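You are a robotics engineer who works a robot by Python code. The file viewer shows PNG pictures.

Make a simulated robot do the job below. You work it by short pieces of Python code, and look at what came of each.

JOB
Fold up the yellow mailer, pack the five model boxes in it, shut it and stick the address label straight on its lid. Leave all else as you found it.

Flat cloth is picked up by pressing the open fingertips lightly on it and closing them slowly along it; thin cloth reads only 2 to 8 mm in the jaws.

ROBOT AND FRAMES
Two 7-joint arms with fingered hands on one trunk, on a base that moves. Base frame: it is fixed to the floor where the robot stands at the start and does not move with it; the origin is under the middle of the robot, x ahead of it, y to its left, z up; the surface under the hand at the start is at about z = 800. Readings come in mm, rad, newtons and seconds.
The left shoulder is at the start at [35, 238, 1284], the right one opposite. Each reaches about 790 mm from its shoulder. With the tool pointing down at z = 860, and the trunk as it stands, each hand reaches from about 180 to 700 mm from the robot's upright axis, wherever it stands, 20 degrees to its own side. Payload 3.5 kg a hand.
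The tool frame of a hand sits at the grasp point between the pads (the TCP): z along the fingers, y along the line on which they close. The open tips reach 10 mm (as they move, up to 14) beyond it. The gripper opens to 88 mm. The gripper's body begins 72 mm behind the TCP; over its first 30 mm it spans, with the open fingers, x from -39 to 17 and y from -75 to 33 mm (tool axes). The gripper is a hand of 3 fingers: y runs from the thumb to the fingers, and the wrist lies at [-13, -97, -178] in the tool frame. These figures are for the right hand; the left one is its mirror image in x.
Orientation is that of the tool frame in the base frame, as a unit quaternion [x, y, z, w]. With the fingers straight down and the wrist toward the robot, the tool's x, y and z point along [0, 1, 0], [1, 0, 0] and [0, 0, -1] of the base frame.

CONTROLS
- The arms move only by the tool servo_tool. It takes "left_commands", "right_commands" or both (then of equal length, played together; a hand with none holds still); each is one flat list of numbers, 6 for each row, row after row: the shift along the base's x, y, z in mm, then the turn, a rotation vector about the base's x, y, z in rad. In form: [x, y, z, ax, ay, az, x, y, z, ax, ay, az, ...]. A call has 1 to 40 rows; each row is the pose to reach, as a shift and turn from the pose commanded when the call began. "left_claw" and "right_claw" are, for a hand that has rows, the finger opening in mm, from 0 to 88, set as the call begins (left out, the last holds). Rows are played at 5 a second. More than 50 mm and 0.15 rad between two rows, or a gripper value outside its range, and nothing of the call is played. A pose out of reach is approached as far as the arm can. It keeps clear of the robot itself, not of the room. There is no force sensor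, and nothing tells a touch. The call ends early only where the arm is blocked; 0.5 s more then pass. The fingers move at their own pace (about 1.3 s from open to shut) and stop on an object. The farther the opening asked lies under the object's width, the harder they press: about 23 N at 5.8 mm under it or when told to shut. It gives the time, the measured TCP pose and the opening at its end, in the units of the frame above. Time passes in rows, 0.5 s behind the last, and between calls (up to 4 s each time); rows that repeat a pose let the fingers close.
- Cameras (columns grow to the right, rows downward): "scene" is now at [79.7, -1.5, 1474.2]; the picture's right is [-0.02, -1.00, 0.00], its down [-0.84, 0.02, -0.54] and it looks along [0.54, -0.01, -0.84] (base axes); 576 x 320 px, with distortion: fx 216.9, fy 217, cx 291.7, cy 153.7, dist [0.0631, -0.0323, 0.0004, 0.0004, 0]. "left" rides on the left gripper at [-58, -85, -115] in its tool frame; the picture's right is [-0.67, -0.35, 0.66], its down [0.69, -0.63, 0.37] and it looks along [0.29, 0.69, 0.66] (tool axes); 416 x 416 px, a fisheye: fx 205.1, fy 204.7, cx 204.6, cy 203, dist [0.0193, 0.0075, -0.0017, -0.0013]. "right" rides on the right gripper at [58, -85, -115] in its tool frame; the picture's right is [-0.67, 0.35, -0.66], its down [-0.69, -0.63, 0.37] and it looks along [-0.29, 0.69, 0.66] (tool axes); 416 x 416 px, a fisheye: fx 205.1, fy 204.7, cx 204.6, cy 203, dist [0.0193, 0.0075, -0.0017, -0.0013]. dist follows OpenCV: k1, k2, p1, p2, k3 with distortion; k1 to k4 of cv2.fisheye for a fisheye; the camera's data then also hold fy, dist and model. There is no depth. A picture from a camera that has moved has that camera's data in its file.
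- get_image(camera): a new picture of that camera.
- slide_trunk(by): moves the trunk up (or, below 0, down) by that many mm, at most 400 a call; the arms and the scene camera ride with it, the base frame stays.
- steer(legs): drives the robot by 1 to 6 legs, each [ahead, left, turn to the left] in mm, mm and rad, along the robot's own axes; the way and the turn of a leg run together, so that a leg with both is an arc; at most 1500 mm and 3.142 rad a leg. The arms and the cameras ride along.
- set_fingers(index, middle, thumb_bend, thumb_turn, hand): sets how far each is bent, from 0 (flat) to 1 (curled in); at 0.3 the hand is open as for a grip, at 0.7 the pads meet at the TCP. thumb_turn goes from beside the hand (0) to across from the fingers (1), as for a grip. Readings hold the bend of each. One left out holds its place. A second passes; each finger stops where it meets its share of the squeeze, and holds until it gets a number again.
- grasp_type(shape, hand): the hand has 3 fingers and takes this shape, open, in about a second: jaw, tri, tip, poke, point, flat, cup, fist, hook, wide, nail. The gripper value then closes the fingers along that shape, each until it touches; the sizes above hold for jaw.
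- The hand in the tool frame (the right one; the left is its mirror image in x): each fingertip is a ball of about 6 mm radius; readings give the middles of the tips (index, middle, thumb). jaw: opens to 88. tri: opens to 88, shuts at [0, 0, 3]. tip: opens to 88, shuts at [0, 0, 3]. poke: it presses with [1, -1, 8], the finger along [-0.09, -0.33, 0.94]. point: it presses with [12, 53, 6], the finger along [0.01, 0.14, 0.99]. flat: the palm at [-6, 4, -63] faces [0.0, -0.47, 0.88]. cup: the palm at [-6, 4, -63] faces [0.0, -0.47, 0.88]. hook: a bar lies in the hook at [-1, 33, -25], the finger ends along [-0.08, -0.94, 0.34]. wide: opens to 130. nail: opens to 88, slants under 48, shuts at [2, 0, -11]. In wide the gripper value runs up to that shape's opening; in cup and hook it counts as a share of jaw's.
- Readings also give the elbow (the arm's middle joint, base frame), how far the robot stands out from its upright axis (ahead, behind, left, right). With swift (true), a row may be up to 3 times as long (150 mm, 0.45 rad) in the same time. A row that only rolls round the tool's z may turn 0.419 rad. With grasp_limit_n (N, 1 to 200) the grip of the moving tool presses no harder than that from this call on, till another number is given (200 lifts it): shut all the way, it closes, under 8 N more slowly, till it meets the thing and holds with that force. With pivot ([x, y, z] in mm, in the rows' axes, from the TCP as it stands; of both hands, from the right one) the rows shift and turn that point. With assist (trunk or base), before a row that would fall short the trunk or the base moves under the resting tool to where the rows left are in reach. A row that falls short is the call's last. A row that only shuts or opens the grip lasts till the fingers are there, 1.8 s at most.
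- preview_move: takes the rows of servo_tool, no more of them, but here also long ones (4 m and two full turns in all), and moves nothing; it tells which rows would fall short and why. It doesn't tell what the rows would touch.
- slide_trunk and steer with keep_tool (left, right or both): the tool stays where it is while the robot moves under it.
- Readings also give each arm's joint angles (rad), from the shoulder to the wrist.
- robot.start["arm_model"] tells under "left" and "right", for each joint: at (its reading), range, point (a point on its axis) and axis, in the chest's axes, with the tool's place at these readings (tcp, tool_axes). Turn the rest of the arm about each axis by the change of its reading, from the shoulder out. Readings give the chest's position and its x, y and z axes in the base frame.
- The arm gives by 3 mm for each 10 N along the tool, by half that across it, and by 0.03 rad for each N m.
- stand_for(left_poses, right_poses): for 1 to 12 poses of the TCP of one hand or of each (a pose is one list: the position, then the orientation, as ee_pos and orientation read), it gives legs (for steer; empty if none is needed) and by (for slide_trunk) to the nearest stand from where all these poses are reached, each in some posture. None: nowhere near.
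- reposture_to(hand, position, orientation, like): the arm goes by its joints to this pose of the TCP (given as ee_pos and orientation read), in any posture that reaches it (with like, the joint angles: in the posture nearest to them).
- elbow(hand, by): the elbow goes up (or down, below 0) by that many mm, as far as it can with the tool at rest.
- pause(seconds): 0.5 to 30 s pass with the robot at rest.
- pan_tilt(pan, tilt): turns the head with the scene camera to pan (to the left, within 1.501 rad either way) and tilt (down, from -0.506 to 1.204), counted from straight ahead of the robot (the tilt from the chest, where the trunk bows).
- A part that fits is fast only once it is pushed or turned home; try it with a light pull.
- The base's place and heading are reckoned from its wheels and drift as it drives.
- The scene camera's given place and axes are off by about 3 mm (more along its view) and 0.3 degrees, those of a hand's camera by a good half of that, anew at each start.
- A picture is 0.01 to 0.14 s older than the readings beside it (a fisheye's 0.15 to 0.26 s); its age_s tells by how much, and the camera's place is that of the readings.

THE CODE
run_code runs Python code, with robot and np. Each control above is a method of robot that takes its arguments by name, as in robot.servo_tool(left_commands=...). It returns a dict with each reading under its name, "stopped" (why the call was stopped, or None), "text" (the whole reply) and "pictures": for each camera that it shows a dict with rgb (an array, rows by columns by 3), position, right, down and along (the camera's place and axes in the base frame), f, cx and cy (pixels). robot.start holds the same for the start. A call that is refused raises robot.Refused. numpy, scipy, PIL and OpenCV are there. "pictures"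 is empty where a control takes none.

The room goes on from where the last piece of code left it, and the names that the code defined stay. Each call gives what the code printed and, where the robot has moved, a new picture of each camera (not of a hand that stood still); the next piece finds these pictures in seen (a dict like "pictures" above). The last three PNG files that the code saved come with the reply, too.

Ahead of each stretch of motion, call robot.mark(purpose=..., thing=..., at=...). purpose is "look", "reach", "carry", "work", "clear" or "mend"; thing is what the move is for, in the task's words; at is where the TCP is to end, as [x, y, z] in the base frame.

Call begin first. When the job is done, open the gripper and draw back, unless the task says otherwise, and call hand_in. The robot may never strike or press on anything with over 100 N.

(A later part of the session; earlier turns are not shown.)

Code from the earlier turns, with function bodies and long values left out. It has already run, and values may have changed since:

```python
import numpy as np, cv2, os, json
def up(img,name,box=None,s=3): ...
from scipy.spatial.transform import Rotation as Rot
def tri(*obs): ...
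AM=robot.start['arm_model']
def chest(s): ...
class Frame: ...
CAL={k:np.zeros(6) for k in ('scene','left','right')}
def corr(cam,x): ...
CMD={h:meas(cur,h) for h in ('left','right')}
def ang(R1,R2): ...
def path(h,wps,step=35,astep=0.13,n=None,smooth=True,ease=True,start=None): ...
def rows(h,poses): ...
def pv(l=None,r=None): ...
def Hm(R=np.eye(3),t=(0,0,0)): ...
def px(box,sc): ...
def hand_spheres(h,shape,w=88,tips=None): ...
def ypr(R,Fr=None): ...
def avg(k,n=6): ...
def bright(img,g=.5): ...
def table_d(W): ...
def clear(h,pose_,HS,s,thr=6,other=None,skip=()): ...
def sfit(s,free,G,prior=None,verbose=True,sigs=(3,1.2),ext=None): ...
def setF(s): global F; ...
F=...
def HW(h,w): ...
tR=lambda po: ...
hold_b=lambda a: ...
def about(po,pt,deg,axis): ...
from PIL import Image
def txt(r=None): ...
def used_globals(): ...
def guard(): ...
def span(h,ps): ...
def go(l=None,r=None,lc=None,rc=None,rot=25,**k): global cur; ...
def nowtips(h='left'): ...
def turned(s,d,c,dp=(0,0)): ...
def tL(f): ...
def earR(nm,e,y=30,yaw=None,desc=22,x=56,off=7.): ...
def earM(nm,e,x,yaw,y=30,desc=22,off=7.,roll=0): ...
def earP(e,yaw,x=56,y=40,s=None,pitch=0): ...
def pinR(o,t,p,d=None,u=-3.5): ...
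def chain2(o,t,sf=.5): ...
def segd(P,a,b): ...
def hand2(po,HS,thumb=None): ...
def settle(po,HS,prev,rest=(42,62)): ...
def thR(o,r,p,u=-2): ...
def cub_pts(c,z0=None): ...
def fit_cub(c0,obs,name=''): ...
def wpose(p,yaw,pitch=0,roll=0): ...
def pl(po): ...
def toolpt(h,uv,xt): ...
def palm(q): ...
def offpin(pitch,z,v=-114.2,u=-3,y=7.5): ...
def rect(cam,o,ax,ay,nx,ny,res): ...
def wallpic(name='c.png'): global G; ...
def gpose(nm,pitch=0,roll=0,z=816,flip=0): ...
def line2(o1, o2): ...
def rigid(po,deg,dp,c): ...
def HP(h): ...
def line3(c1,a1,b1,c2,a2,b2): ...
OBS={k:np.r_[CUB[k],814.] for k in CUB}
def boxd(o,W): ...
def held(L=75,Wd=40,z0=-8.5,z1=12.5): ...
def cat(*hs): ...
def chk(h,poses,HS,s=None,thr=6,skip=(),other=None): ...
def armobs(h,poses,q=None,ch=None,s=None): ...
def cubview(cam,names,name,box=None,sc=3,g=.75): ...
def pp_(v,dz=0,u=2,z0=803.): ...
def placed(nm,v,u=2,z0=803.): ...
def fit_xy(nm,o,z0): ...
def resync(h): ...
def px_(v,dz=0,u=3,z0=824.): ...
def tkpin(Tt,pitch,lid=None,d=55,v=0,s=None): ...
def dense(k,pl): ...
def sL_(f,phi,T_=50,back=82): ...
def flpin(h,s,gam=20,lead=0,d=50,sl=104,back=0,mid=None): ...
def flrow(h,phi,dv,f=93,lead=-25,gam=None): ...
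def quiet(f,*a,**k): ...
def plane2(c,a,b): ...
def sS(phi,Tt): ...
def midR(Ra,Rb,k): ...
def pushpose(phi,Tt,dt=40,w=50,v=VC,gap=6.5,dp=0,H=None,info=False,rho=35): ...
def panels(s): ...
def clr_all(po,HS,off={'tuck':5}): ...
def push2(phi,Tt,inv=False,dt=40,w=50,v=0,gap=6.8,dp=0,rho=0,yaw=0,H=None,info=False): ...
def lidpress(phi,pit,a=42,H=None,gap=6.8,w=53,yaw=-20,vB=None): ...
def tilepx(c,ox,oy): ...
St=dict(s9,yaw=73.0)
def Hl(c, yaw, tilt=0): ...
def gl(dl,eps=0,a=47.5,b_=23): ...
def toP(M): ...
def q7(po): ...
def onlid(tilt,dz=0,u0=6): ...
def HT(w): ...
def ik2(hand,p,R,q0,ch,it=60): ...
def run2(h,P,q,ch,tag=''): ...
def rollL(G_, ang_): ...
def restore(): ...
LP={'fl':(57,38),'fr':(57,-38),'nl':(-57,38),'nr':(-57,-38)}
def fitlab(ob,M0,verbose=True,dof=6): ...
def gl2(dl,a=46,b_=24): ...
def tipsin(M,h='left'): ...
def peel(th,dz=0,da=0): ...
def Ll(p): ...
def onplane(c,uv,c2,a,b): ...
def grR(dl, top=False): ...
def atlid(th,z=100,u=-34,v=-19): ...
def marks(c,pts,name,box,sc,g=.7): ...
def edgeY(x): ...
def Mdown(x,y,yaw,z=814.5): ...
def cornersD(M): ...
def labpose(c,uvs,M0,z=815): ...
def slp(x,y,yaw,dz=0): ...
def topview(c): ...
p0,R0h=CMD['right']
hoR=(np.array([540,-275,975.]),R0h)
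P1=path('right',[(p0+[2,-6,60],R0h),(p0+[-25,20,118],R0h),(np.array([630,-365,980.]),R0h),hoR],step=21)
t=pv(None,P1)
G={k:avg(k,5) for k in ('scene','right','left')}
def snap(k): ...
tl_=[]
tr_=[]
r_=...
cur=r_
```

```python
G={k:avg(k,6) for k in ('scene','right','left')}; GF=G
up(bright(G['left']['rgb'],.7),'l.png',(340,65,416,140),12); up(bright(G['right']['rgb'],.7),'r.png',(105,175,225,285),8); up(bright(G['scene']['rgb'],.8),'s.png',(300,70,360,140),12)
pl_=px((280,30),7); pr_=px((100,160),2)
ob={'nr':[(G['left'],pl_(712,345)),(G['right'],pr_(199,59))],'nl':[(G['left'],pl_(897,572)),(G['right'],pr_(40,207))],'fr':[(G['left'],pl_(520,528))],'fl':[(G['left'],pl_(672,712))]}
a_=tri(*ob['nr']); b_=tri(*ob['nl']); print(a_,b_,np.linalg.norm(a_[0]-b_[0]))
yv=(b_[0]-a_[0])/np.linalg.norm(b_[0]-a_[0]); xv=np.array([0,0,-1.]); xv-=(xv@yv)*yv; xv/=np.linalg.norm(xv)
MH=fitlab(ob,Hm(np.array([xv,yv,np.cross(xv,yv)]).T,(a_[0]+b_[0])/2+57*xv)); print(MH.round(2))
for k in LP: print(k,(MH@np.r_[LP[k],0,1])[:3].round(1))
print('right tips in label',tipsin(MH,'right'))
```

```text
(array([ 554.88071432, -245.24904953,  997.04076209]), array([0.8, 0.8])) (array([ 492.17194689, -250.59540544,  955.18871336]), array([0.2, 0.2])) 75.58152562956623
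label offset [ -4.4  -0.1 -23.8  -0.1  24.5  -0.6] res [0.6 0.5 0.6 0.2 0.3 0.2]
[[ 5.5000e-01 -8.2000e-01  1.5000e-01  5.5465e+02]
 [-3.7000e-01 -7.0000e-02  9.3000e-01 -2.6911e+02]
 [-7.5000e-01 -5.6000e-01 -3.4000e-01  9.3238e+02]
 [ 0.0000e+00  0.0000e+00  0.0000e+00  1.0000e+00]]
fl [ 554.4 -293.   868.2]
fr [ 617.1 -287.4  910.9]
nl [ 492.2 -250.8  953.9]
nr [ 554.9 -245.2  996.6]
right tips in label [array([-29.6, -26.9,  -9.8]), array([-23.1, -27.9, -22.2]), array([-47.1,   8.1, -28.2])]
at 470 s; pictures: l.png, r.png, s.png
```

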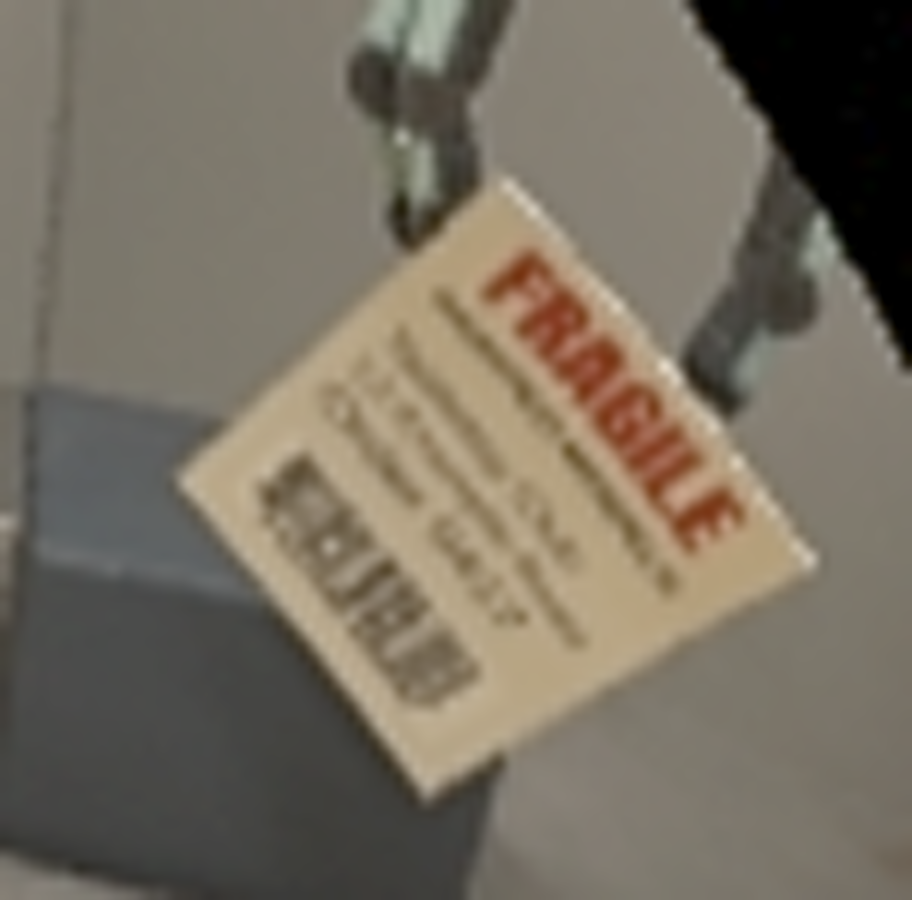

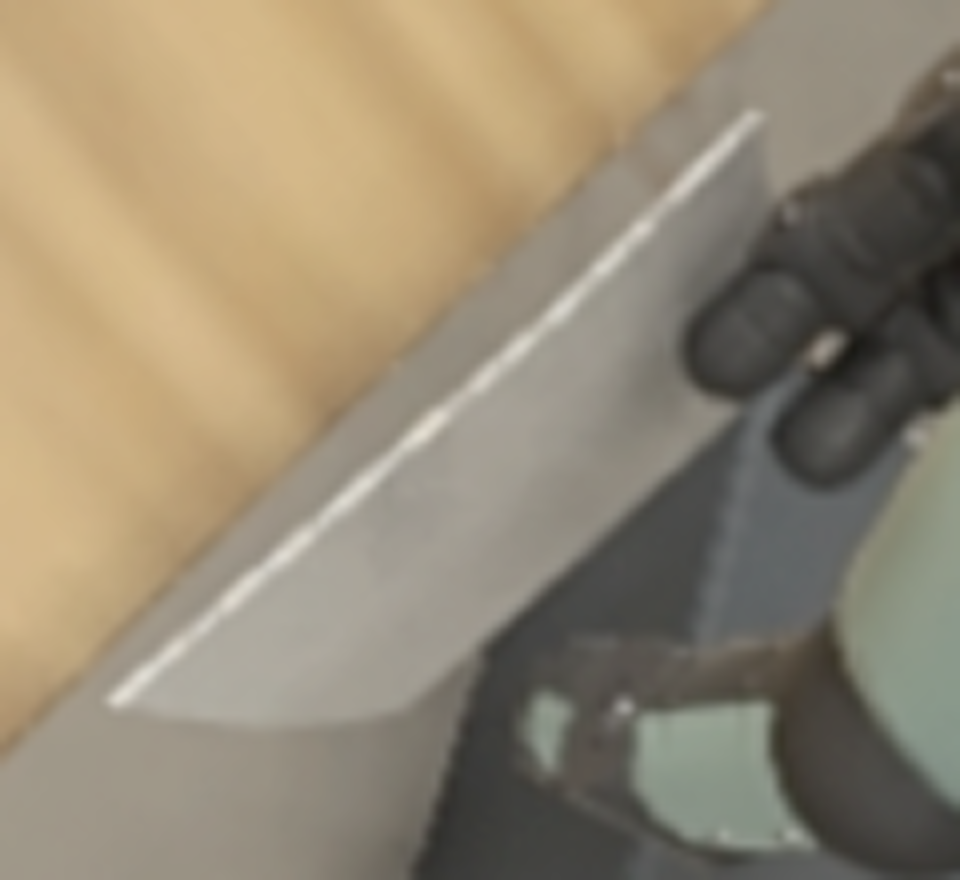

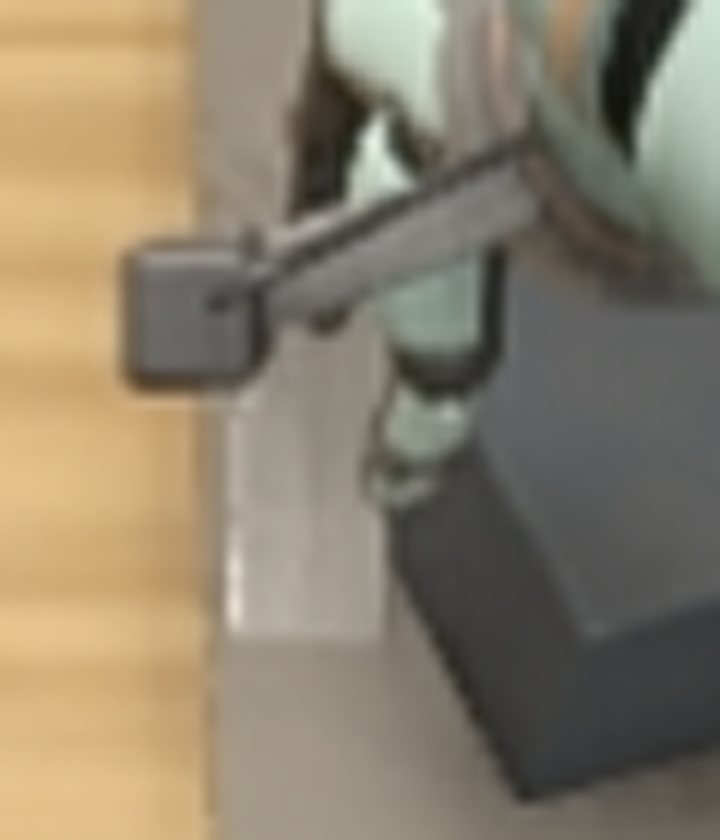

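```python
ps_=px((300,70),12); pr2=px((105,175),8); pl2=px((340,65),12)
ob={'nr':[(G['left'],pl2(506,175)),(G['right'],pr2(762,113))],'nl':[(G['left'],pl2(820,562)),(G['right'],pr2(108,703)),(G['scene'],ps_(230,638))],'fr':[(G['left'],pl2(175,482))],'fl':[(G['left'],pl2(432,802)),(G['right'],pr2(402,712)),(G['scene'],ps_(386,638))]}
print(tri(*ob['fl']),tri(*ob['nl'])); MH=fitlab(ob,MH); print(MH[:3].round(2)); print('right tips in label',tipsin(MH,'right'))
St=sfit(St,['x','y','yaw'],{k:G[k] for k in ('scene','left','right')}); setF(St)
def grL(dl,top):   # left hand at the barcode end's left corner; dl=0: from the side, 90: from the end
    z=np.array([-np.sin(np.radians(dl)),-np.cos(np.radians(dl)),0]); y=np.array([0,0,-1. if top else 1.]); R=np.array([np.cross(y,z),y,z]).T
    return Hm(R,np.array([41,21,0])-R@np.array([1,-1.,2.3]))
def layM(th,h,u0=6):
    """label frame at the pinch, sloping th down toward the red end, pinch h over the lid"""
    R=F.R@Rot.from_euler('y',-th,degrees=True).as_matrix(); up_=u0-57+np.sqrt(max(98**2-h*h,1))
    return Hm(R,F.w([up_,21,75+h])-R@np.array([41,21,0]))
chN=chest(cur); qL0=np.array(cur['left_joint angles'])
for top,dl,mv in ((True,0,(0,60,110)),(True,25,(0,60,160)),(True,45,(20,60,200)),(False,0,(0,100,110)),(False,30,(0,100,160)),(False,50,(20,100,200))):
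    M2=Hm(np.eye(3),mv)@MH; gp=toP(M2@grL(dl,top)); preg=(gp[0]-gp[1][:,2]*45,gp[1]); w_=gp[0]+gp[1]@[13,-97,-178]
    print('---',top,dl,'pinch',gp[0].round(),'wrist',w_.round(),'turn',np.degrees(ang(CMD['left'][1],gp[1])).round())
    P1=path('left',[((CMD['left'][0]+preg[0])/2+[0,0,40],midR(CMD['left'][1],gp[1],.5)),preg,gp],step=45); q=run2('left',P1,qL0,chN,'take')
    e1=toP(layM(60,100)@grL(dl,top)); e2=toP(layM(35,42 if top else 30)@grL(dl,top))
    P2=path('left',[e1,e2],start=gp,step=45); q=run2('left',P2,q,chN,'lay %d'%len(P2)); chk('left',[e2],HW('left',16),St,thr=10); print('lay wrist',(e2[0]+e2[1]@[13,-97,-178]).round())
```

```text
(array([ 554.22370982, -293.0154797 ,  868.14687538]), array([0.4, 1.4, 1.6])) (array([ 491.22264101, -249.68873936,  954.7520623 ]), array([1. , 0.4, 1.3]))
label offset [-1.1  0.2  0.3  0.9  0.1  0.1] res [0.2 0.1 0.6 0.1 0.6 0.4 0.1 0.4 0.9]
[[ 5.4000e-01 -8.2000e-01  1.7000e-01  5.5394e+02]
 [-3.7000e-01 -6.0000e-02  9.3000e-01 -2.6846e+02]
 [-7.5000e-01 -5.7000e-01 -3.4000e-01  9.3306e+02]]
right tips in label [array([-28.5, -27.2,  -9.6]), array([-22. , -28.4, -22.1]), array([-45.9,   7.6, -28.6])]
{'x': 499.0, 'y': 36.3, 'yaw': 73.3} cost 406.5
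--- True 0 pinch [ 557. -226.  999.] wrist [ 420. -142.  875.] turn 151.0
take left err 0 margin 0.08 reach 259..457 elbow [307. 110. 953.] [ 0.81  0.42 -1.3   1.56 -1.62 -1.2   1.24]
lay 27 left err 39 margin 0.02 reach 242..448 elbow [ 169.  309. 1077.] [ 0.47  1.3  -1.05  2.41  0.16 -1.41 -1.81]
  row 1 {'mi0-lid-': -0.2, 'mi1-lid-': 0.3, 'palm-lid-': 7.9, 'mi2-lid-': 9.2}
lay wrist [298.  68. 989.]
--- True 25 pinch [ 558. -227. 1048.] wrist [ 472. -170.  873.] turn 169.0
take left err 0 margin 0.06 reach 253..511 elbow [348.  65. 981.] [ 0.99  0.3  -1.39  1.29 -1.55 -1.67  1.33]
lay 27 left err 84 margin 0.02 reach 242..494 elbow [ 211.  309. 1221.] [ 1.41  1.57 -1.99  2.37  0.18 -0.81 -1.96]
  row 1 {'mi0-lid-': 7.9, 'mi1-lid-': 8.4}
lay wrist [ 328.  125. 1033.]
--- True 45 pinch [ 579. -227. 1088.] wrist [ 548. -188.  891.] turn 176.0
take left err 1278 margin 0.02 reach 452..588 elbow [  26.  277. 1076.] [ 2.95  2.55  1.46  0.05  1.26 -1.22 -2.98]
lay 27 left err 1271 margin 0.02 reach 588..588 elbow [-127. -170. 1075.] [-1.13 -0.38 -2.55  0.05 -2.84  2.84 -2.98]
lay wrist [ 372.  158. 1064.]
--- False 0 pinch [ 557. -184.  999.] wrist [ 401. -289.  922.] turn 137.0
take left err 0 margin 0.23 reach 298..494 elbow [264. -37. 915.] [ 0.65 -0.11 -0.99  1.35  0.92  2.17 -0.25]
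lay 27 left err 0 margin 0.30 reach 330..494 elbow [ 148.  292. 1027.] [ 0.32  1.15 -1.02  1.65  0.42  1.43 -1.03]
  row 1 {'cam-table': -24.1, 'palm-sL-': -11.8, 'palm-oL-': -11.3, 'th0-lid-': -11.2, 'palm-eBL-': -8.9, 'wrist-table': -8.8}
lay wrist [337. 197. 833.]
--- False 30 pinch [ 557. -184. 1048.] wrist [ 474. -320.  922.] turn 156.0
take left err 0 margin 0.04 reach 343..565 elbow [295. -99. 962.] [ 0.86 -0.31 -0.77  0.87  0.4   2.49  0.01]
lay 27 left err 0 margin 0.11 reach 325..555 elbow [ 175.  306. 1072.] [ 0.49  1.28 -1.08  1.55  0.11  1.37 -0.35]
  row 1 {'th0-lid-': 0.2, 'th0-back+': 2.1, 'th1-lid-': 2.3, 'th2-lid-': 4.3, 'th1-back+': 5.6}
lay wrist [387. 258. 884.]
--- False 50 pinch [ 578. -185. 1088.] wrist [ 555. -334.  953.] turn 170.0
take left err 295 margin 0.02 reach 375..590 elbow [ 371. -121. 1087.] [ 1.6  -0.38  2.55  0.33  2.84 -2.84  0.2 ]
lay 27 left err 658 margin 0.02 reach 357..590 elbow [179. 158. 904.] [ 0.31  0.42  0.36  1.37  2.78 -2.11 -1.09]
  row 1 {'th1-lid-': 4.4, 'th2-lid-': 6.4, 'th0-lid-': 6.9, 'th0-back-': 8.3, 'th1-back+': 9.1}
lay wrist [439. 281. 910.]
at 470 s; pictures: none, as the robot has not moved
```

```python
import inspect
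Gs=avg('scene',6); Gl=avg('left',4); Gr=avg('right',4)
Image.fromarray(cv2.resize(bright(Gs['rgb'],.8),None,fx=2.5,fy=2.5,interpolation=cv2.INTER_CUBIC)).save('s.png')
Image.fromarray(cv2.resize(bright(Gl['rgb'],.8),None,fx=2,fy=2,interpolation=cv2.INTER_CUBIC)).save('l.png')
Image.fromarray(cv2.resize(bright(Gr['rgb'],.8),None,fx=2,fy=2,interpolation=cv2.INTER_CUBIC)).save('r.png')
print({k:(np.round(v,3) if not isinstance(v,(str,dict,type(None))) else None) for k,v in cur.items() if k not in('pictures','text')})
print(LP); print(OBS)
```

```text
{'stopped': None, 'clock': np.float64(469.6), 'left_ee_pos': array([540.4, 163.3, 949.7]), 'left_orientation': array([ 0.754,  0.597, -0.217,  0.171]), 'left_grip_width': np.float64(38.3), 'left_shape': None, 'left_bend': array([0.51, 0.93, 0.52, 1.  ]), 'left_fingertips': array([[ -0.1,  26. ,   4.4],
       [  7.3,  -3. , -39.7],
       [  0. , -26.2,   2.7]]), 'left_joint angles': array([ 0.826,  1.529, -0.937,  1.628,  2.527, -0.831, -0.024]), 'left_elbow': array([ 192. ,  314.6, 1171.6]), 'right_ee_pos': array([ 539.7, -274.2,  976. ]), 'right_orientation': array([ 0.64 ,  0.769, -0.004, -0.003]), 'right_grip_width': np.float64(30.6), 'right_shape': None, 'right_bend': array([0.57, 0.57, 0.56, 1.  ]), 'right_fingertips': array([[  5.3,  20.8,   2.7],
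       [ -8.8,  20.7,   2.7],
       [ -0.2, -22.1,   3.3]]), 'right_joint angles': array([ 1.145,  0.845, -0.923,  2.196,  1.445, -2.033,  1.972]), 'right_elbow': array([ 416.1, -587.8, 1095.5]), 'trunk travel left (down, up)': array([-247.,  208.]), 'robot x, y, heading': array([ 7.67e+01, -2.21e+02,  9.00e-02]), 'stands out': array([547., 246., 586., 462.]), 'chest position': array([  83.6, -216.7, 1169.4]), 'chest axes': array([[ 0.989,  0.089, -0.119],
       [-0.09 ,  0.996, -0.001],
       [ 0.118,  0.012,  0.993]]), 'head pan, tilt': array([-0.019,  0.965])}
{'fl': (57, 38), 'fr': (57, -38), 'nl': (-57, 38), 'nr': (-57, -38)}
{'disp': array([ 618.66667679, -369.45716291,   23.70606076,  109.        ,
        116.        ,   73.        ,  814.        ]), 'mat': array([ 653. , -406.5,    2.2,  478. ,  296. ,   14. ,  800. ]), 'bar': array([ 671.57128304, -345.45416585,   23.70606076,   10.        ,
        101.        ,    8.        ,  879.5       ])}
at 470 s; pictures: s.png, l.png, r.png
```

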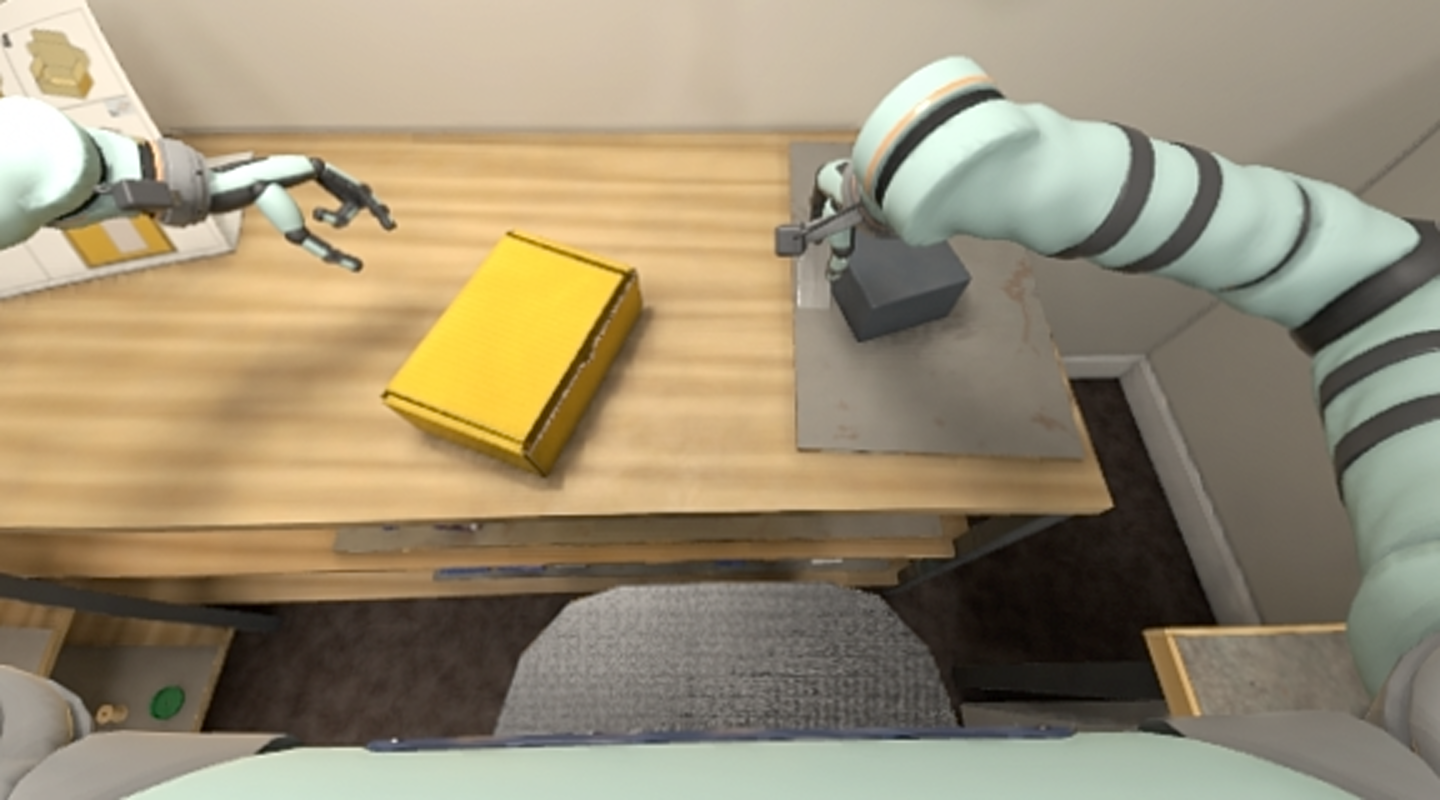

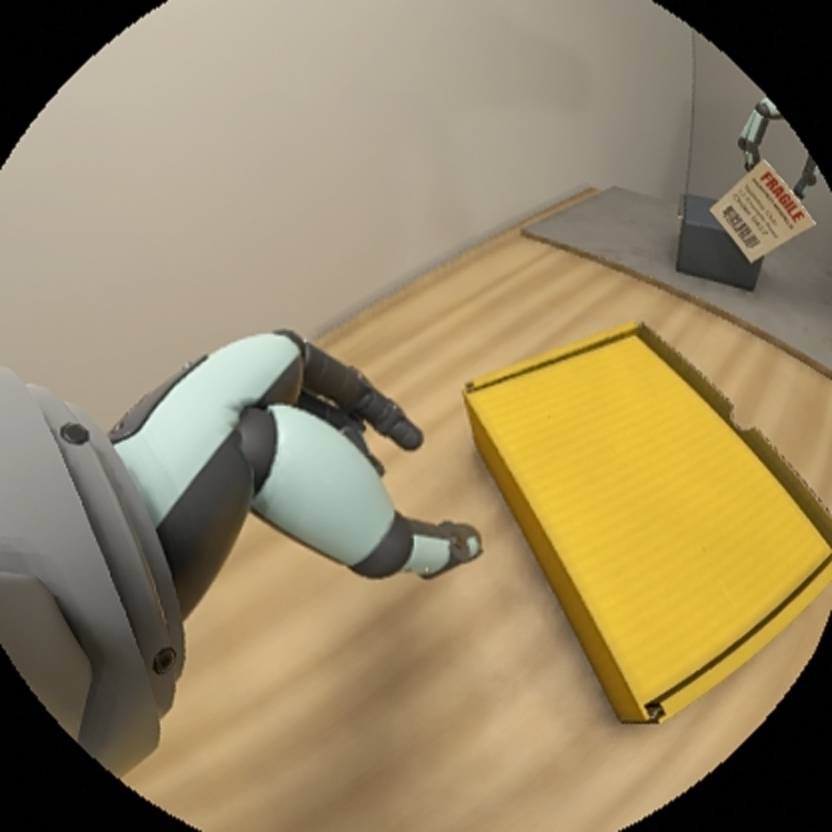

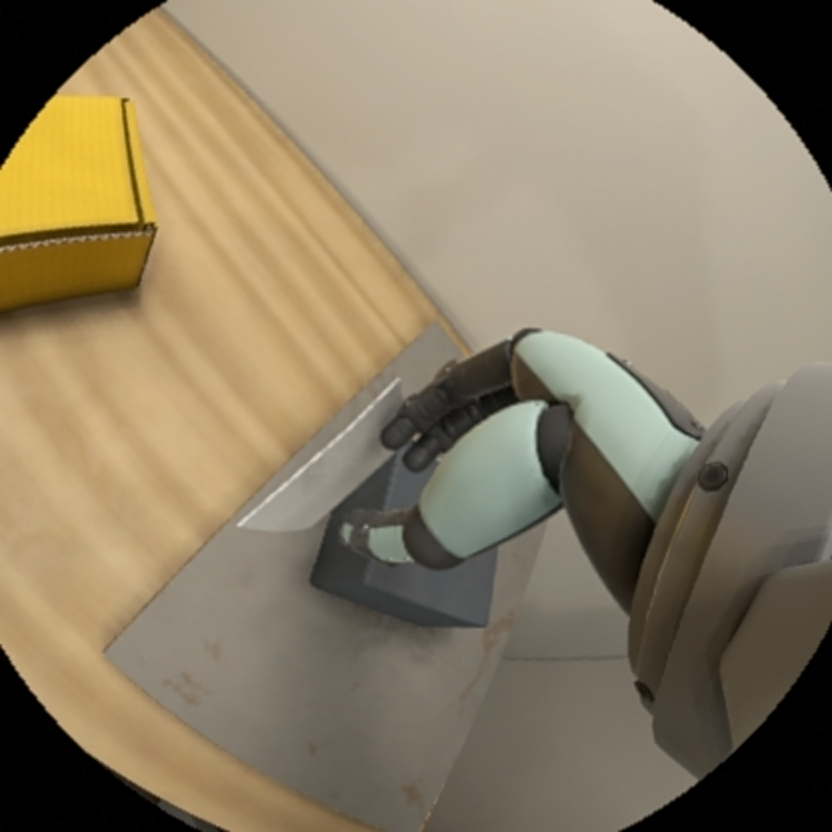

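```python
restore()
print(np.array(AM['left']['range']).round(2).T); print(np.array(AM['right']['range']).round(2).T)
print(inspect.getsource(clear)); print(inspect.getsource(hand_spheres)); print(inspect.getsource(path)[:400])
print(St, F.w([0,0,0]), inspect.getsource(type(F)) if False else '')
print(CMD['left'][0],CMD['right'][0])
print(MH.round(3))
```

```text
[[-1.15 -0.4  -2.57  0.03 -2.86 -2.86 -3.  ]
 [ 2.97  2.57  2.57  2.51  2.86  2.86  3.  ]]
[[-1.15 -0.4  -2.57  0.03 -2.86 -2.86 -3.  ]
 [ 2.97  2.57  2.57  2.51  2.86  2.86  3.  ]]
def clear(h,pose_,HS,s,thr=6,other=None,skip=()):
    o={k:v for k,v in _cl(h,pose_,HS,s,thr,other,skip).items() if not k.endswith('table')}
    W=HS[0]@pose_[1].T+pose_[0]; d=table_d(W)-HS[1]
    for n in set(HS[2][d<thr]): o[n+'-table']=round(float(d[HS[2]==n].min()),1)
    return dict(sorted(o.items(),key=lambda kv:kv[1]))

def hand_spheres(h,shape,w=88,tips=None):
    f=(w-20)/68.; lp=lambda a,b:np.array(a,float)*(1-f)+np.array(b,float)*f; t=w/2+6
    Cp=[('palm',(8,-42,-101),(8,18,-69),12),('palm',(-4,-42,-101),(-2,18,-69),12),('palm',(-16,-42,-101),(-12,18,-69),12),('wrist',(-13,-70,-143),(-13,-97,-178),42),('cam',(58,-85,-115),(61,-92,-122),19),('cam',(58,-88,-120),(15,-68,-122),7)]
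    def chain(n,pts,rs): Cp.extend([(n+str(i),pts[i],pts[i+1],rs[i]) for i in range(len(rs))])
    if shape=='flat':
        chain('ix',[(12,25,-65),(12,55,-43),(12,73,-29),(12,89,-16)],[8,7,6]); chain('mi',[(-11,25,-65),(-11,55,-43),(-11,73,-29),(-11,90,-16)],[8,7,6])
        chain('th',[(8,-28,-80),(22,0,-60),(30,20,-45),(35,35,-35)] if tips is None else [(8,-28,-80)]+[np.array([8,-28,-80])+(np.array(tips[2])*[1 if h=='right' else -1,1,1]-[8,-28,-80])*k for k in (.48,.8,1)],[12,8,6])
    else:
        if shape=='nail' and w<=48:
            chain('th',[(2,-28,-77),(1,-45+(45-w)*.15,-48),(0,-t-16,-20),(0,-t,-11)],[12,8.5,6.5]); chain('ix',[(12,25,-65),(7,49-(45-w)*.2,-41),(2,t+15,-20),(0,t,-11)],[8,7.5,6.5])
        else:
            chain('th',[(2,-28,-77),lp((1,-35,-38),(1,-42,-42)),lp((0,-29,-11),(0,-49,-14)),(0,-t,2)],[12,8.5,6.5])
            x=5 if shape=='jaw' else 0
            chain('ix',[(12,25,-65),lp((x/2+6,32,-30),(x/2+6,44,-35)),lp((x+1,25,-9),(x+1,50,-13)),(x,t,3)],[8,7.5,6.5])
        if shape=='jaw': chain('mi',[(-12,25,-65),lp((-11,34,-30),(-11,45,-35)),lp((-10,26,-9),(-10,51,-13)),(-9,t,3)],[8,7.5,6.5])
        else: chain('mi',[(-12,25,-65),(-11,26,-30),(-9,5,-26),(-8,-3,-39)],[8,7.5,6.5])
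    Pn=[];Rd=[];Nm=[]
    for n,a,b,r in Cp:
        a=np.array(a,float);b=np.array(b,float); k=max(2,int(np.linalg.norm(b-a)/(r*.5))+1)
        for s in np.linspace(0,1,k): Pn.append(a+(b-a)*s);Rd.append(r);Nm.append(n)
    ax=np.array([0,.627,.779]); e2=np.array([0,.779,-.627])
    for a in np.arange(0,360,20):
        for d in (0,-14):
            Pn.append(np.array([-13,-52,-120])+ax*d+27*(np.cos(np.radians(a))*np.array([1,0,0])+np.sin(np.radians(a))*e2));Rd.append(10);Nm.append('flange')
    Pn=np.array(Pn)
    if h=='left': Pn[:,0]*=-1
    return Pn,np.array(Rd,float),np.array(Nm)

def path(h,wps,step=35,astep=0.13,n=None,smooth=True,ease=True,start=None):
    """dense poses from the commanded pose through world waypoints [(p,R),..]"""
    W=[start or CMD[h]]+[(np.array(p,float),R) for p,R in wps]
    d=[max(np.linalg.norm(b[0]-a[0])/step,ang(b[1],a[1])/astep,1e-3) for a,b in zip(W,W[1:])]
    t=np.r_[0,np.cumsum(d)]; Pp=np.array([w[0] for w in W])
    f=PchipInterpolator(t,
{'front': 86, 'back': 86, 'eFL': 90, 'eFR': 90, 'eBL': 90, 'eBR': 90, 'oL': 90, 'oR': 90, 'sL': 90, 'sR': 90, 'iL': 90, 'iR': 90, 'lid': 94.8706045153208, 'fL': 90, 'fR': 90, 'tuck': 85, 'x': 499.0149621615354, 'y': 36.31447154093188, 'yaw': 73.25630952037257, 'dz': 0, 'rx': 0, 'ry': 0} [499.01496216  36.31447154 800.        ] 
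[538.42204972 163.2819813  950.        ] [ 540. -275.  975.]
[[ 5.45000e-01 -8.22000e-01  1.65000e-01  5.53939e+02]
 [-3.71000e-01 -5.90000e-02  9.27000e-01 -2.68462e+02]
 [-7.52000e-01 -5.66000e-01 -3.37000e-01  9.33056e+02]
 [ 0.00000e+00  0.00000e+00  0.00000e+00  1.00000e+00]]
at 470 s; pictures: none, as the robot has not moved
```

```python
ch0=chest(cur); qL0=np.array(cur['left_joint angles']); qR0=np.array(cur['right_joint angles'])
lo_,hi_=np.array(AM['left']['range']).T
def Hp(po): return Hm(po[1],po[0])
def Rz_(a): return Rot.from_euler('z',a,degrees=True).as_matrix()
def moved(psi,d):
    p=CMD['right'][0]; return Hm(np.eye(3),p+np.array(d,float))@Hm(Rz_(psi))@Hm(np.eye(3),-p)
def track(h,P_,q,ch):
    lo,hi=np.array(AM[h]['range']).T; E=[];M=[];D=[];Q=[np.array(q)]
    for po in P_:
        q,e,pts=ik2(h,*po,q,ch); E.append(e); M.append(np.minimum(q-lo,hi-q).min()); D.append(np.linalg.norm(pts[5]-pts[1])); Q.append(q)
    Q=np.array(Q); return q,max(E),min(M),min(D),max(D),np.abs(np.diff(Q,axis=0)).max(),pts
import time; t0=time.time()
for psi in (0,-25,-50):
  for d in ((0,100,120),(-40,110,160)):
    for dl in (10,25,40):
        Mh=moved(psi,d)@MH; Gp=toP(Mh@grL(dl,False)); Pp_=toP(Mh@grL(dl,False)@Hm(np.eye(3),(0,0,-60)))
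        P1=path('left',[Pp_],step=45,astep=.14)+path('left',[Gp],start=Pp_)
        a=track('left',P1,qL0,ch0)
        Lp=toP(layM(45,48)@grL(dl,False)); P2=path('left',[(Lp[0]+[0,0,60],Lp[1]),Lp],start=Gp,step=45,astep=.14)
        b=track('left',P2,a[0],ch0)
        print(psi,d,dl,'turn %.0f'%np.degrees(ang(CMD['left'][1],Gp[1])),'take err %.0f m %.2f r %.0f..%.0f dq %.2f'%a[1:6],'wr',a[6][5].round(0),'| turn %.0f'%np.degrees(ang(Lp[1],Gp[1])),'lay err %.0f m %.2f r %.0f..%.0f dq %.2f'%b[1:6])
print(time.time()-t0)
```

```text
0 (0, 100, 120) 10 turn 143 take err 0 m 0.17 r 342..522 dq 0.27 wr [ 422. -300.  911.] | turn 154 lay err 0 m 0.29 r 383..511 dq 0.11
0 (0, 100, 120) 25 turn 153 take err 325 m 0.02 r 373..520 dq 0.27 wr [500.  50. 851.] | turn 154 lay err 290 m 0.02 r 398..511 dq 0.11
0 (0, 100, 120) 40 turn 163 take err 498 m 0.02 r 396..588 dq 1.45 wr [ 580. -196.  885.] | turn 154 lay err 184 m 0.02 r 420..567 dq 0.46
0 (-40, 110, 160) 10 turn 143 take err 0 m 0.21 r 317..474 dq 0.25 wr [ 382. -290.  951.] | turn 154 lay err 0 m 0.33 r 383..463 dq 0.11
0 (-40, 110, 160) 25 turn 153 take err 300 m 0.02 r 351..509 dq 0.29 wr [372. -40. 754.] | turn 154 lay err 270 m 0.02 r 398..496 dq 0.11
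0 (-40, 110, 160) 40 turn 163 take err 337 m 0.02 r 379..553 dq 0.36 wr [510.  71. 855.] | turn 154 lay err 308 m 0.02 r 420..508 dq 0.11
-25 (0, 100, 120) 10 turn 130 take err 0 m 0.37 r 351..458 dq 0.22 wr [ 380. -239.  911.] | turn 161 lay err 0 m 0.45 r 384..452 dq 0.10
-25 (0, 100, 120) 25 turn 142 take err 207 m 0.02 r 380..504 dq 0.21 wr [380. -77. 775.] | turn 161 lay err 192 m 0.02 r 398..490 dq 0.12
-25 (0, 100, 120) 40 turn 154 take err 251 m 0.02 r 403..533 dq 0.20 wr [458. -17. 785.] | turn 161 lay err 227 m 0.02 r 420..520 dq 0.13
-25 (-40, 110, 160) 10 turn 130 take err 0 m 0.32 r 319..439 dq 0.20 wr [ 340. -229.  951.] | turn 161 lay err 0 m 0.47 r 377..420 dq 0.11
-25 (-40, 110, 160) 25 turn 142 take err 210 m 0.02 r 354..461 dq 0.26 wr [ 284. -141.  799.] | turn 161 lay err 194 m 0.02 r 398..447 dq 0.12
-25 (-40, 110, 160) 40 turn 154 take err 250 m 0.02 r 382..509 dq 0.21 wr [342. -87. 757.] | turn 161 lay err 232 m 0.02 r 419..489 dq 0.15
-50 (0, 100, 120) 10 turn 119 take err 23 m 0.02 r 368..442 dq 0.26 wr [ 364. -152.  898.] | turn 169 lay err 10 m 0.02 r 385..422 dq 0.19
-50 (0, 100, 120) 25 turn 132 take err 94 m 0.02 r 391..466 dq 0.27 wr [ 363. -137.  834.] | turn 169 lay err 81 m 0.02 r 398..453 dq 0.12
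-50 (0, 100, 120) 40 turn 146 take err 157 m 0.02 r 411..509 dq 0.19 wr [ 377. -108.  786.] | turn 169 lay err 144 m 0.02 r 420..488 dq 0.12
-50 (-40, 110, 160) 10 turn 119 take err 14 m 0.02 r 329..441 dq 0.34 wr [ 325. -150.  943.] | turn 169 lay err 4 m 0.02 r 352..422 dq 0.11
-50 (-40, 110, 160) 25 turn 132 take err 78 m 0.02 r 360..443 dq 0.19 wr [ 316. -158.  882.] | turn 169 lay err 64 m 0.02 r 396..429 dq 0.12
-50 (-40, 110, 160) 40 turn 146 take err 150 m 0.02 r 384..464 dq 0.20 wr [ 309. -151.  823.] | turn 169 lay err 136 m 0.02 r 419..464 dq 0.12
31.4435977935791
at 470 s; pictures: none, as the robot has not moved
```

```python
for dl in (10,15,20):
    for th,h in ((35,45),(45,45),(55,50),(65,55)):
        Lp=toP(layM(th,h)@grL(dl,False))
        o=clear('left',Lp,HW('left',3),St,30); o2=clear('left',Lp,HW('left',25),St,30)
        print(dl,th,h,dict(list(o.items())[:4]),'| open',dict(list(o2.items())[:2]))
for psi,d,dl in ((-25,(-20,105,140),15),(-25,(-20,105,140),20),(-15,(-20,105,140),15)):
    Mh=moved(psi,d)@MH; Gp=toP(Mh@grL(dl,False)); Pp_=toP(Mh@grL(dl,False)@Hm(np.eye(3),(0,0,-60)))
    P1=path('left',[Pp_],step=45,astep=.14)+path('left',[Gp],start=Pp_)
    a=track('left',P1,qL0,ch0); print(psi,dl,'take err %.0f m %.2f r %.0f..%.0f dq %.2f'%a[1:6],a[0].round(2),'wr',a[6][5].round(0),'el',a[6][3].round(0))
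    print(' axis',Rot.from_matrix(Gp[1]@CMD['left'][1].T).as_rotvec().round(2), 'z',Gp[1][:,2].round(2),'y',Gp[1][:,1].round(2))
```

```text
10 35 45 {'flange-oL-': 3.2, 'flange-eBL-': 3.8, 'cam-table': 3.8, 'flange-back-': 4.2} | open {'flange-oL-': 3.2, 'flange-eBL-': 3.8}
10 45 45 {'cam-oL-': 8.0, 'flange-oL-': 8.7, 'cam-table': 8.7, 'flange-eBL-': 10.0} | open {'cam-oL-': 8.0, 'flange-oL-': 8.7}
10 55 50 {'cam-oL-': 8.1, 'cam-eBL-': 11.6, 'cam-back-': 13.1, 'cam-iL+': 16.1} | open {'cam-oL-': 8.1, 'cam-eBL-': 11.6}
10 65 55 {'cam-oL-': 10.8, 'cam-eBL-': 13.0, 'cam-back-': 14.0, 'cam-sL+': 16.2} | open {'cam-oL-': 10.8, 'cam-eBL-': 13.0}
15 35 45 {'flange-oL-': 7.1, 'flange-eBL-': 7.8, 'flange-back-': 8.0, 'palm-sL-': 9.3} | open {'flange-oL-': 7.1, 'flange-eBL-': 7.8}
15 45 45 {'cam-oL-': 10.8, 'cam-eBL-': 14.4, 'flange-back-': 15.3, 'th0-lid-': 15.5} | open {'cam-oL-': 10.8, 'th0-lid-': 14.1}
15 55 50 {'cam-oL-': 12.2, 'cam-eBL-': 15.0, 'cam-back-': 16.2, 'cam-sL+': 19.3} | open {'cam-oL-': 12.2, 'cam-eBL-': 15.0}
15 65 55 {'cam-oL-': 15.5, 'cam-eBL-': 17.0, 'cam-back-': 17.9, 'cam-sL+': 18.8} | open {'cam-oL-': 15.5, 'cam-eBL-': 17.0}
20 35 45 {'flange-back-': 12.4, 'cam-oL-': 12.6, 'th0-lid-': 12.7, 'flange-eBL-': 13.3} | open {'th0-lid-': 11.0, 'flange-back-': 12.4}
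20 45 45 {'cam-oL-': 13.4, 'cam-eBL-': 16.5, 'cam-back-': 17.8, 'th0-lid-': 17.8} | open {'cam-oL-': 13.4, 'cam-eBL-': 16.5}
20 55 50 {'cam-oL-': 16.3, 'cam-eBL-': 18.3, 'cam-back-': 19.2, 'cam-sL+': 20.3} | open {'cam-oL-': 16.3, 'cam-eBL-': 18.3}
20 65 55 {'cam-oL-': 20.1, 'cam-eBL-': 21.3, 'cam-back-': 21.7, 'cam-sL-': 23.2} | open {'cam-oL-': 20.1, 'cam-eBL-': 21.3}
-25 15 take err 182 m 0.02 r 347..448 dq 0.31 [-0.3  -0.38 -0.3   1.64  2.84 -0.75 -1.1 ] wr [ 304. -134.  813.] el [  32. -101.  900.]
 axis [-2.  -0.5  1.1] z [ 0.66 -0.14  0.74] y [ 0.54  0.77 -0.34]
-25 20 take err 196 m 0.02 r 358..466 dq 0.34 [-0.23 -0.38 -0.22  1.57  2.84 -0.89 -1.02] wr [ 316. -123.  796.] el [ 47. -97. 895.]
 axis [-2.09 -0.54  1.07] z [ 0.61 -0.08  0.79] y [ 0.54  0.77 -0.34]
-15 15 take err 0 m 0.28 r 345..476 dq 0.32 [ 0.54 -0.07 -0.97  1.49  0.86  1.89  0.09] wr [ 384. -269.  922.] el [238. -22. 898.]
 axis [-1.99 -0.69  1.2 ] z [ 0.67 -0.02  0.74] y [ 0.4   0.85 -0.34]
at 470 s; pictures: none, as the robot has not moved
```

```python
DL=17; PSI=-15; DD=(-15,105,140)
Tm=moved(PSI,DD); Mh=Tm@MH; RT=toP(Tm@Hp(CMD['right']))
Gp=toP(Mh@grL(DL,False)); Pre=toP(Mh@grL(DL,False)@Hm(np.eye(3),(0,0,-62)))
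print('right',RT[0].round(0),'grasp',Gp[0].round(0),'pre',Pre[0].round(0))
R0L=CMD['left'][1]
for tag,wps in (('direct',[Pre]),
                ('arc',[((505,60,1005),midR(R0L,Pre[1],.3)),((478,-70,1020),midR(R0L,Pre[1],.68)),Pre])):
    PL=path('left',wps,step=45,astep=.135)
    a=track('left',PL+path('left',[Gp],start=Pre),qL0,ch0); print(tag,len(PL),'err %.0f m %.2f r %.0f..%.0f dq %.2f'%a[1:6],a[0].round(2))
    PR=path('right',[RT],n=max(10,len(PL)-8)); PRp=PR+[PR[-1]]*(len(PL)-len(PR))
    chk('left',PL,HW('left',60),St,25,other=lambda i:(PRp[i],HW('right',30)))
    pv(PL,PRp)
```

```text
right [ 525. -170. 1115.] grasp [ 539. -183. 1029.] pre [ 499. -183.  982.]
direct 20 err 230 m 0.02 r 351..477 dq 0.39 [-0.17 -0.38 -0.1   1.5   2.84 -1.   -1.14]
  row 10 {'wrist-sL-': 17.0, 'wrist-oL+': 18.5, 'wrist-iL+': 18.7, 'wrist-lid-': 19.2, 'wrist-fL-': 20.4, 'wrist-eBL-': 24.4}
  row 11 {'wrist-sL-': 3.8, 'wrist-oL-': 4.7, 'wrist-iL+': 6.6, 'wrist-lid-': 7.3, 'wrist-eFL-': 8.2, 'wrist-fL-': 8.6}
  row 12 {'wrist-sL-': -9.3, 'wrist-oL-': -8.4, 'wrist-eFL-': -5.8, 'wrist-iL+': -5.4, 'wrist-lid-': -3.3, 'wrist-fL-': -1.9}
  row 13 {'wrist-front-': -17.6, 'wrist-oL-': -16.4, 'wrist-eFL-': -16.0, 'wrist-sL-': -15.3, 'wrist-iL+': -12.5, 'wrist-lid-': -7.4}
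  row 14 {'wrist-front-': 1.3, 'wrist-eFL+': 5.2, 'flange-front-': 6.4, 'wrist-oL+': 8.8, 'wrist-sL-': 11.6, 'wrist-iL-': 11.7}
  row 17 {'wrist-table': 23.5}
  row 18 {'wrist-table': 24.0}
preview: left hand would fall short: row 14, 15, 16, 17, 18, 19, 20 (row 14: the arm would meet the robot's body; short by 10.0 mm and 0.07 rad; another posture of the arm reaches the last pose; with assist the robot looks for a place from which the rows are in reach)
left fingertips at the last pose, as now bent (base frame): [[512.0, -160.0, 976.0], [476.0, -189.0, 948.0], [490.0, -206.0, 993.0]]
right fingertips at the last pose, as now bent (base frame): [[546.0, -167.0, 1112.0], [545.0, -181.0, 1112.0], [503.0, -168.0, 1112.0]]
arc 20 err 0 m 0.21 r 292..486 dq 0.24 [ 0.59 -0.07 -0.98  1.44  0.85  1.96  0.1 ]
preview: left hand would fall short: row 19 (row 19: the arm would meet the robot's body; short by 11.0 mm and 0.07 rad; another posture of the arm reaches the last pose; with assist the robot looks for a place from which the rows are in reach)
left fingertips at the last pose, as now bent (base frame): [[512.0, -160.0, 976.0], [476.0, -189.0, 948.0], [490.0, -206.0, 993.0]]
right fingertips at the last pose, as now bent (base frame): [[546.0, -167.0, 1112.0], [545.0, -181.0, 1112.0], [503.0, -168.0, 1112.0]]
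at 470 s; pictures: scene
```

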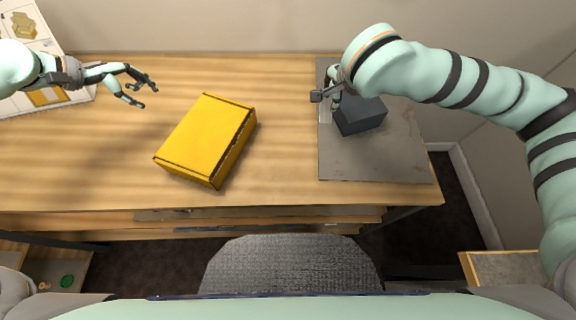

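```python
def planH(DL,PSI,DD,back=62,show=True):
    Tm=moved(PSI,DD); Mh=Tm@MH; RT=toP(Tm@Hp(CMD['right']))
    Gp=toP(Mh@grL(DL,False)); Pre=toP(Mh@grL(DL,False)@Hm(np.eye(3),(0,0,-back)))
    wps=[((525,70,1010),midR(R0L,Pre[1],.3)),((Pre[0][0]-5,Pre[0][1]+105,max(1030,Pre[0][2]+25)),midR(R0L,Pre[1],.68)),Pre]
    PL=path('left',wps,step=45,astep=.135); PG=path('left',[Gp],start=Pre,step=20)
    PR=path('right',[RT],n=max(10,len(PL)-7)); PRp=PR+[PR[-1]]*(len(PL)-len(PR))
    if show:
        a=track('left',PL+PG,qL0,ch0); print(DL,PSI,DD,len(PL),'err %.0f m %.2f r %.0f..%.0f dq %.2f'%a[1:6],a[0].round(2),'el',a[6][3].round(0))
        t=robot.preview_move(left_commands=rows('left',PL+PG),right_commands=rows('right',PRp+[PR[-1]]*len(PG)))['text']; print('   ',t.split('\n')[0][:230])
    return Mh,RT,Gp,Pre,PL,PRp,PG
for a_ in ((17,-15,(20,115,160)),(15,-10,(25,125,165)),(17,-20,(35,115,170)),(12,-15,(15,115,150))):
    planH(*a_)
```

```text
17 -15 (20, 115, 160) 20 err 0 m 0.31 r 317..486 dq 0.25 [ 0.75  0.   -1.01  1.41  0.98  2.04  0.06] el [294.  -8. 929.]
    left hand would fall short: row 19 (row 19: the arm would meet the robot's body; short by 18.0 mm and 0.122 rad; another posture of the arm reaches the last pose; with assist the robot looks for a place from which the rows are in 
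15 -10 (25, 125, 165) 20 err 0 m 0.30 r 314..486 dq 0.26 [ 0.77 -0.   -0.98  1.4   0.97  2.09 -0.03] el [298. -10. 932.]
    left hand would fall short: row 19 (row 19: the arm would meet the robot's body; short by 16.0 mm and 0.122 rad; another posture of the arm reaches the last pose; with assist the robot looks for a place from which the rows are in 
17 -20 (35, 115, 170) 19 err 0 m 0.33 r 322..477 dq 0.26 [ 0.78  0.04 -1.    1.45  1.1   1.92  0.14] el [301.   3. 933.]
    every row is in reach
12 -15 (15, 115, 150) 19 err 0 m 0.26 r 304..471 dq 0.28 [ 0.7   0.03 -1.01  1.49  1.04  1.98  0.01] el [282.   2. 920.]
    left hand would fall short: row 18 (row 18: the arm would meet the robot's body; short by 4.0 mm and 0.017 rad; another posture of the arm reaches the last pose; with assist the robot looks for a place from which the rows are in r
at 470 s; pictures: scene
```

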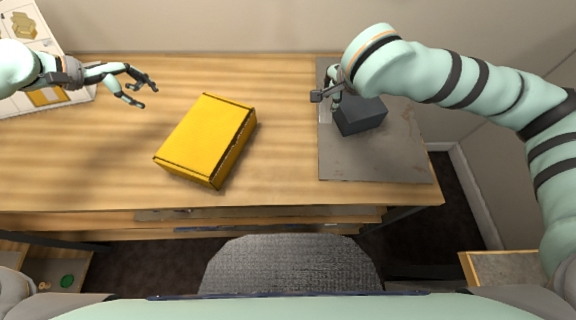

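```python
for a_ in ((17,-27,(35,115,170)),(17,-35,(35,115,170)),(20,-30,(40,110,180)),(15,-30,(25,105,160))):
    planH(*a_)
```

```text
17 -27 (35, 115, 170) 19 err 0 m 0.35 r 326..461 dq 0.27 [ 0.72  0.09 -0.99  1.54  1.18  1.74  0.25] el [289.  20. 923.]
    every row is in reach
17 -35 (35, 115, 170) 18 err 0 m 0.36 r 331..444 dq 0.26 [ 0.65  0.13 -0.95  1.63  1.27  1.52  0.37] el [273.  36. 913.]
    every row is in reach
20 -30 (40, 110, 180) 19 err 0 m 0.36 r 331..465 dq 0.27 [ 0.75  0.08 -0.99  1.52  1.19  1.73  0.31] el [298.  17. 930.]
    every row is in reach
15 -30 (25, 105, 160) 19 err 0 m 0.32 r 320..452 dq 0.29 [ 0.67  0.1  -1.    1.59  1.21  1.66  0.26] el [277.  24. 915.]
    every row is in reach
at 470 s; pictures: scene
```

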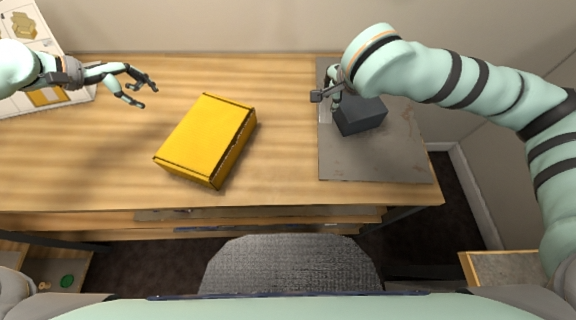

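```python
DL=20
Mh,RT,Gp,Pre,PL,PRp,PG=planH(DL,-30,(35,108,175),back=68)
MB=np.array([499,36.3,73.3,175,250,77,800.])
def armclr(h,P_,q,ch):
    o=[]
    for po in P_:
        q,e,pts=ik2(h,*po,q,ch); W=np.vstack([pts[1]+(pts[3]-pts[1])*np.linspace(.3,1,8)[:,None],pts[3]+(pts[5]-pts[3])*np.linspace(0,1,14)[:,None]])
        o.append((table_d(W).min()-52,boxd(MB,W).min()-52,pts[3][2]))
    o=np.array(o); print(h,'arm-table',o[:,0].round(0),'\n arm-mailer',o[:,1].round(0)); return q
armclr('left',PL+PG,qL0,ch0)
chk('left',PL+PG,HW('left',56),St,40,other=lambda i:(PRp[min(i,len(PRp)-1)],HW('right',30)))
def labpts(M,n=9): 
    g=np.array([[x,y,0,1] for x in np.linspace(-57,57,n+4) for y in np.linspace(-38,38,n)]); return (g@M.T)[:,:3]
Hs=HW('left',56); rel=np.linalg.inv(Hp(CMD['right']))@MH
print([int((np.linalg.norm((Hs[0]@a[1].T+a[0])[:,None]-labpts(Hp(b)@rel)[None],axis=-1).min(1)-Hs[1]).min()) for a,b in zip(PL,PRp)])
print('label-disp',[int(boxd(OBS['disp'],labpts(Hp(b)@rel)).min()) for b in PRp])
print('steps R',[int(np.linalg.norm(a[0]-b[0])) for a,b in zip([CMD['right']]+PRp,PRp)])
a=track('right',PRp[::3],qR0,ch0); print('right err %.0f m %.2f r %.0f..%.0f dq %.2f'%a[1:6],a[6][3].round(0),a[6][5].round(0))
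print(labpts(Mh).min(0),labpts(Mh).max(0))
```

```text
20 -30 (35, 108, 175) 19 err 0 m 0.36 r 331..465 dq 0.25 [ 0.73  0.07 -0.99  1.52  1.17  1.73  0.31] el [292.  15. 926.]
    every row is in reach
left arm-table [241. 237. 230. 222. 210. 196. 180. 165. 151. 136. 123. 104.  86.  71.
  60.  52.  45.  41.  41.  46.  55.  64.  71.  76.] 
 arm-mailer [205. 196. 184. 169. 151. 131. 110.  91.  76.  60.  46.  32.  17.   4.
   6.  21.  38.  51.  52.  42.  31.  22.  18.  16.]
  row 13 {'wrist-sL-': 30.4, 'wrist-front+': 31.4, 'wrist-oL+': 31.8, 'wrist-iL+': 31.9, 'wrist-eFL+': 33.3, 'wrist-lid-': 33.5}
  row 14 {'wrist-front-': 28.4, 'wrist-eFL+': 31.7, 'wrist-sL-': 32.8, 'wrist-oL+': 33.1, 'wrist-iL-': 33.8, 'wrist-lid-': 36.7}
[379, 355, 330, 304, 273, 242, 212, 182, 155, 131, 115, 99, 84, 71, 61, 54, 51, 50, 51]
label-disp [33, 46, 60, 75, 90, 106, 122, 139, 156, 173, 191, 199, 199, 199, 199, 199, 199, 199, 199]
steps R [9, 18, 18, 18, 18, 18, 18, 18, 18, 18, 18, 9, 0, 0, 0, 0, 0, 0, 0]
right err 0 m 0.34 r 325..456 dq 0.27 [ 425. -429. 1341.] [ 481. -147. 1329.]
[ 545.84068606 -215.80886835 1043.6714829 ] [ 634.84040164 -120.80579751 1172.4414958 ]
at 470 s; pictures: scene
```

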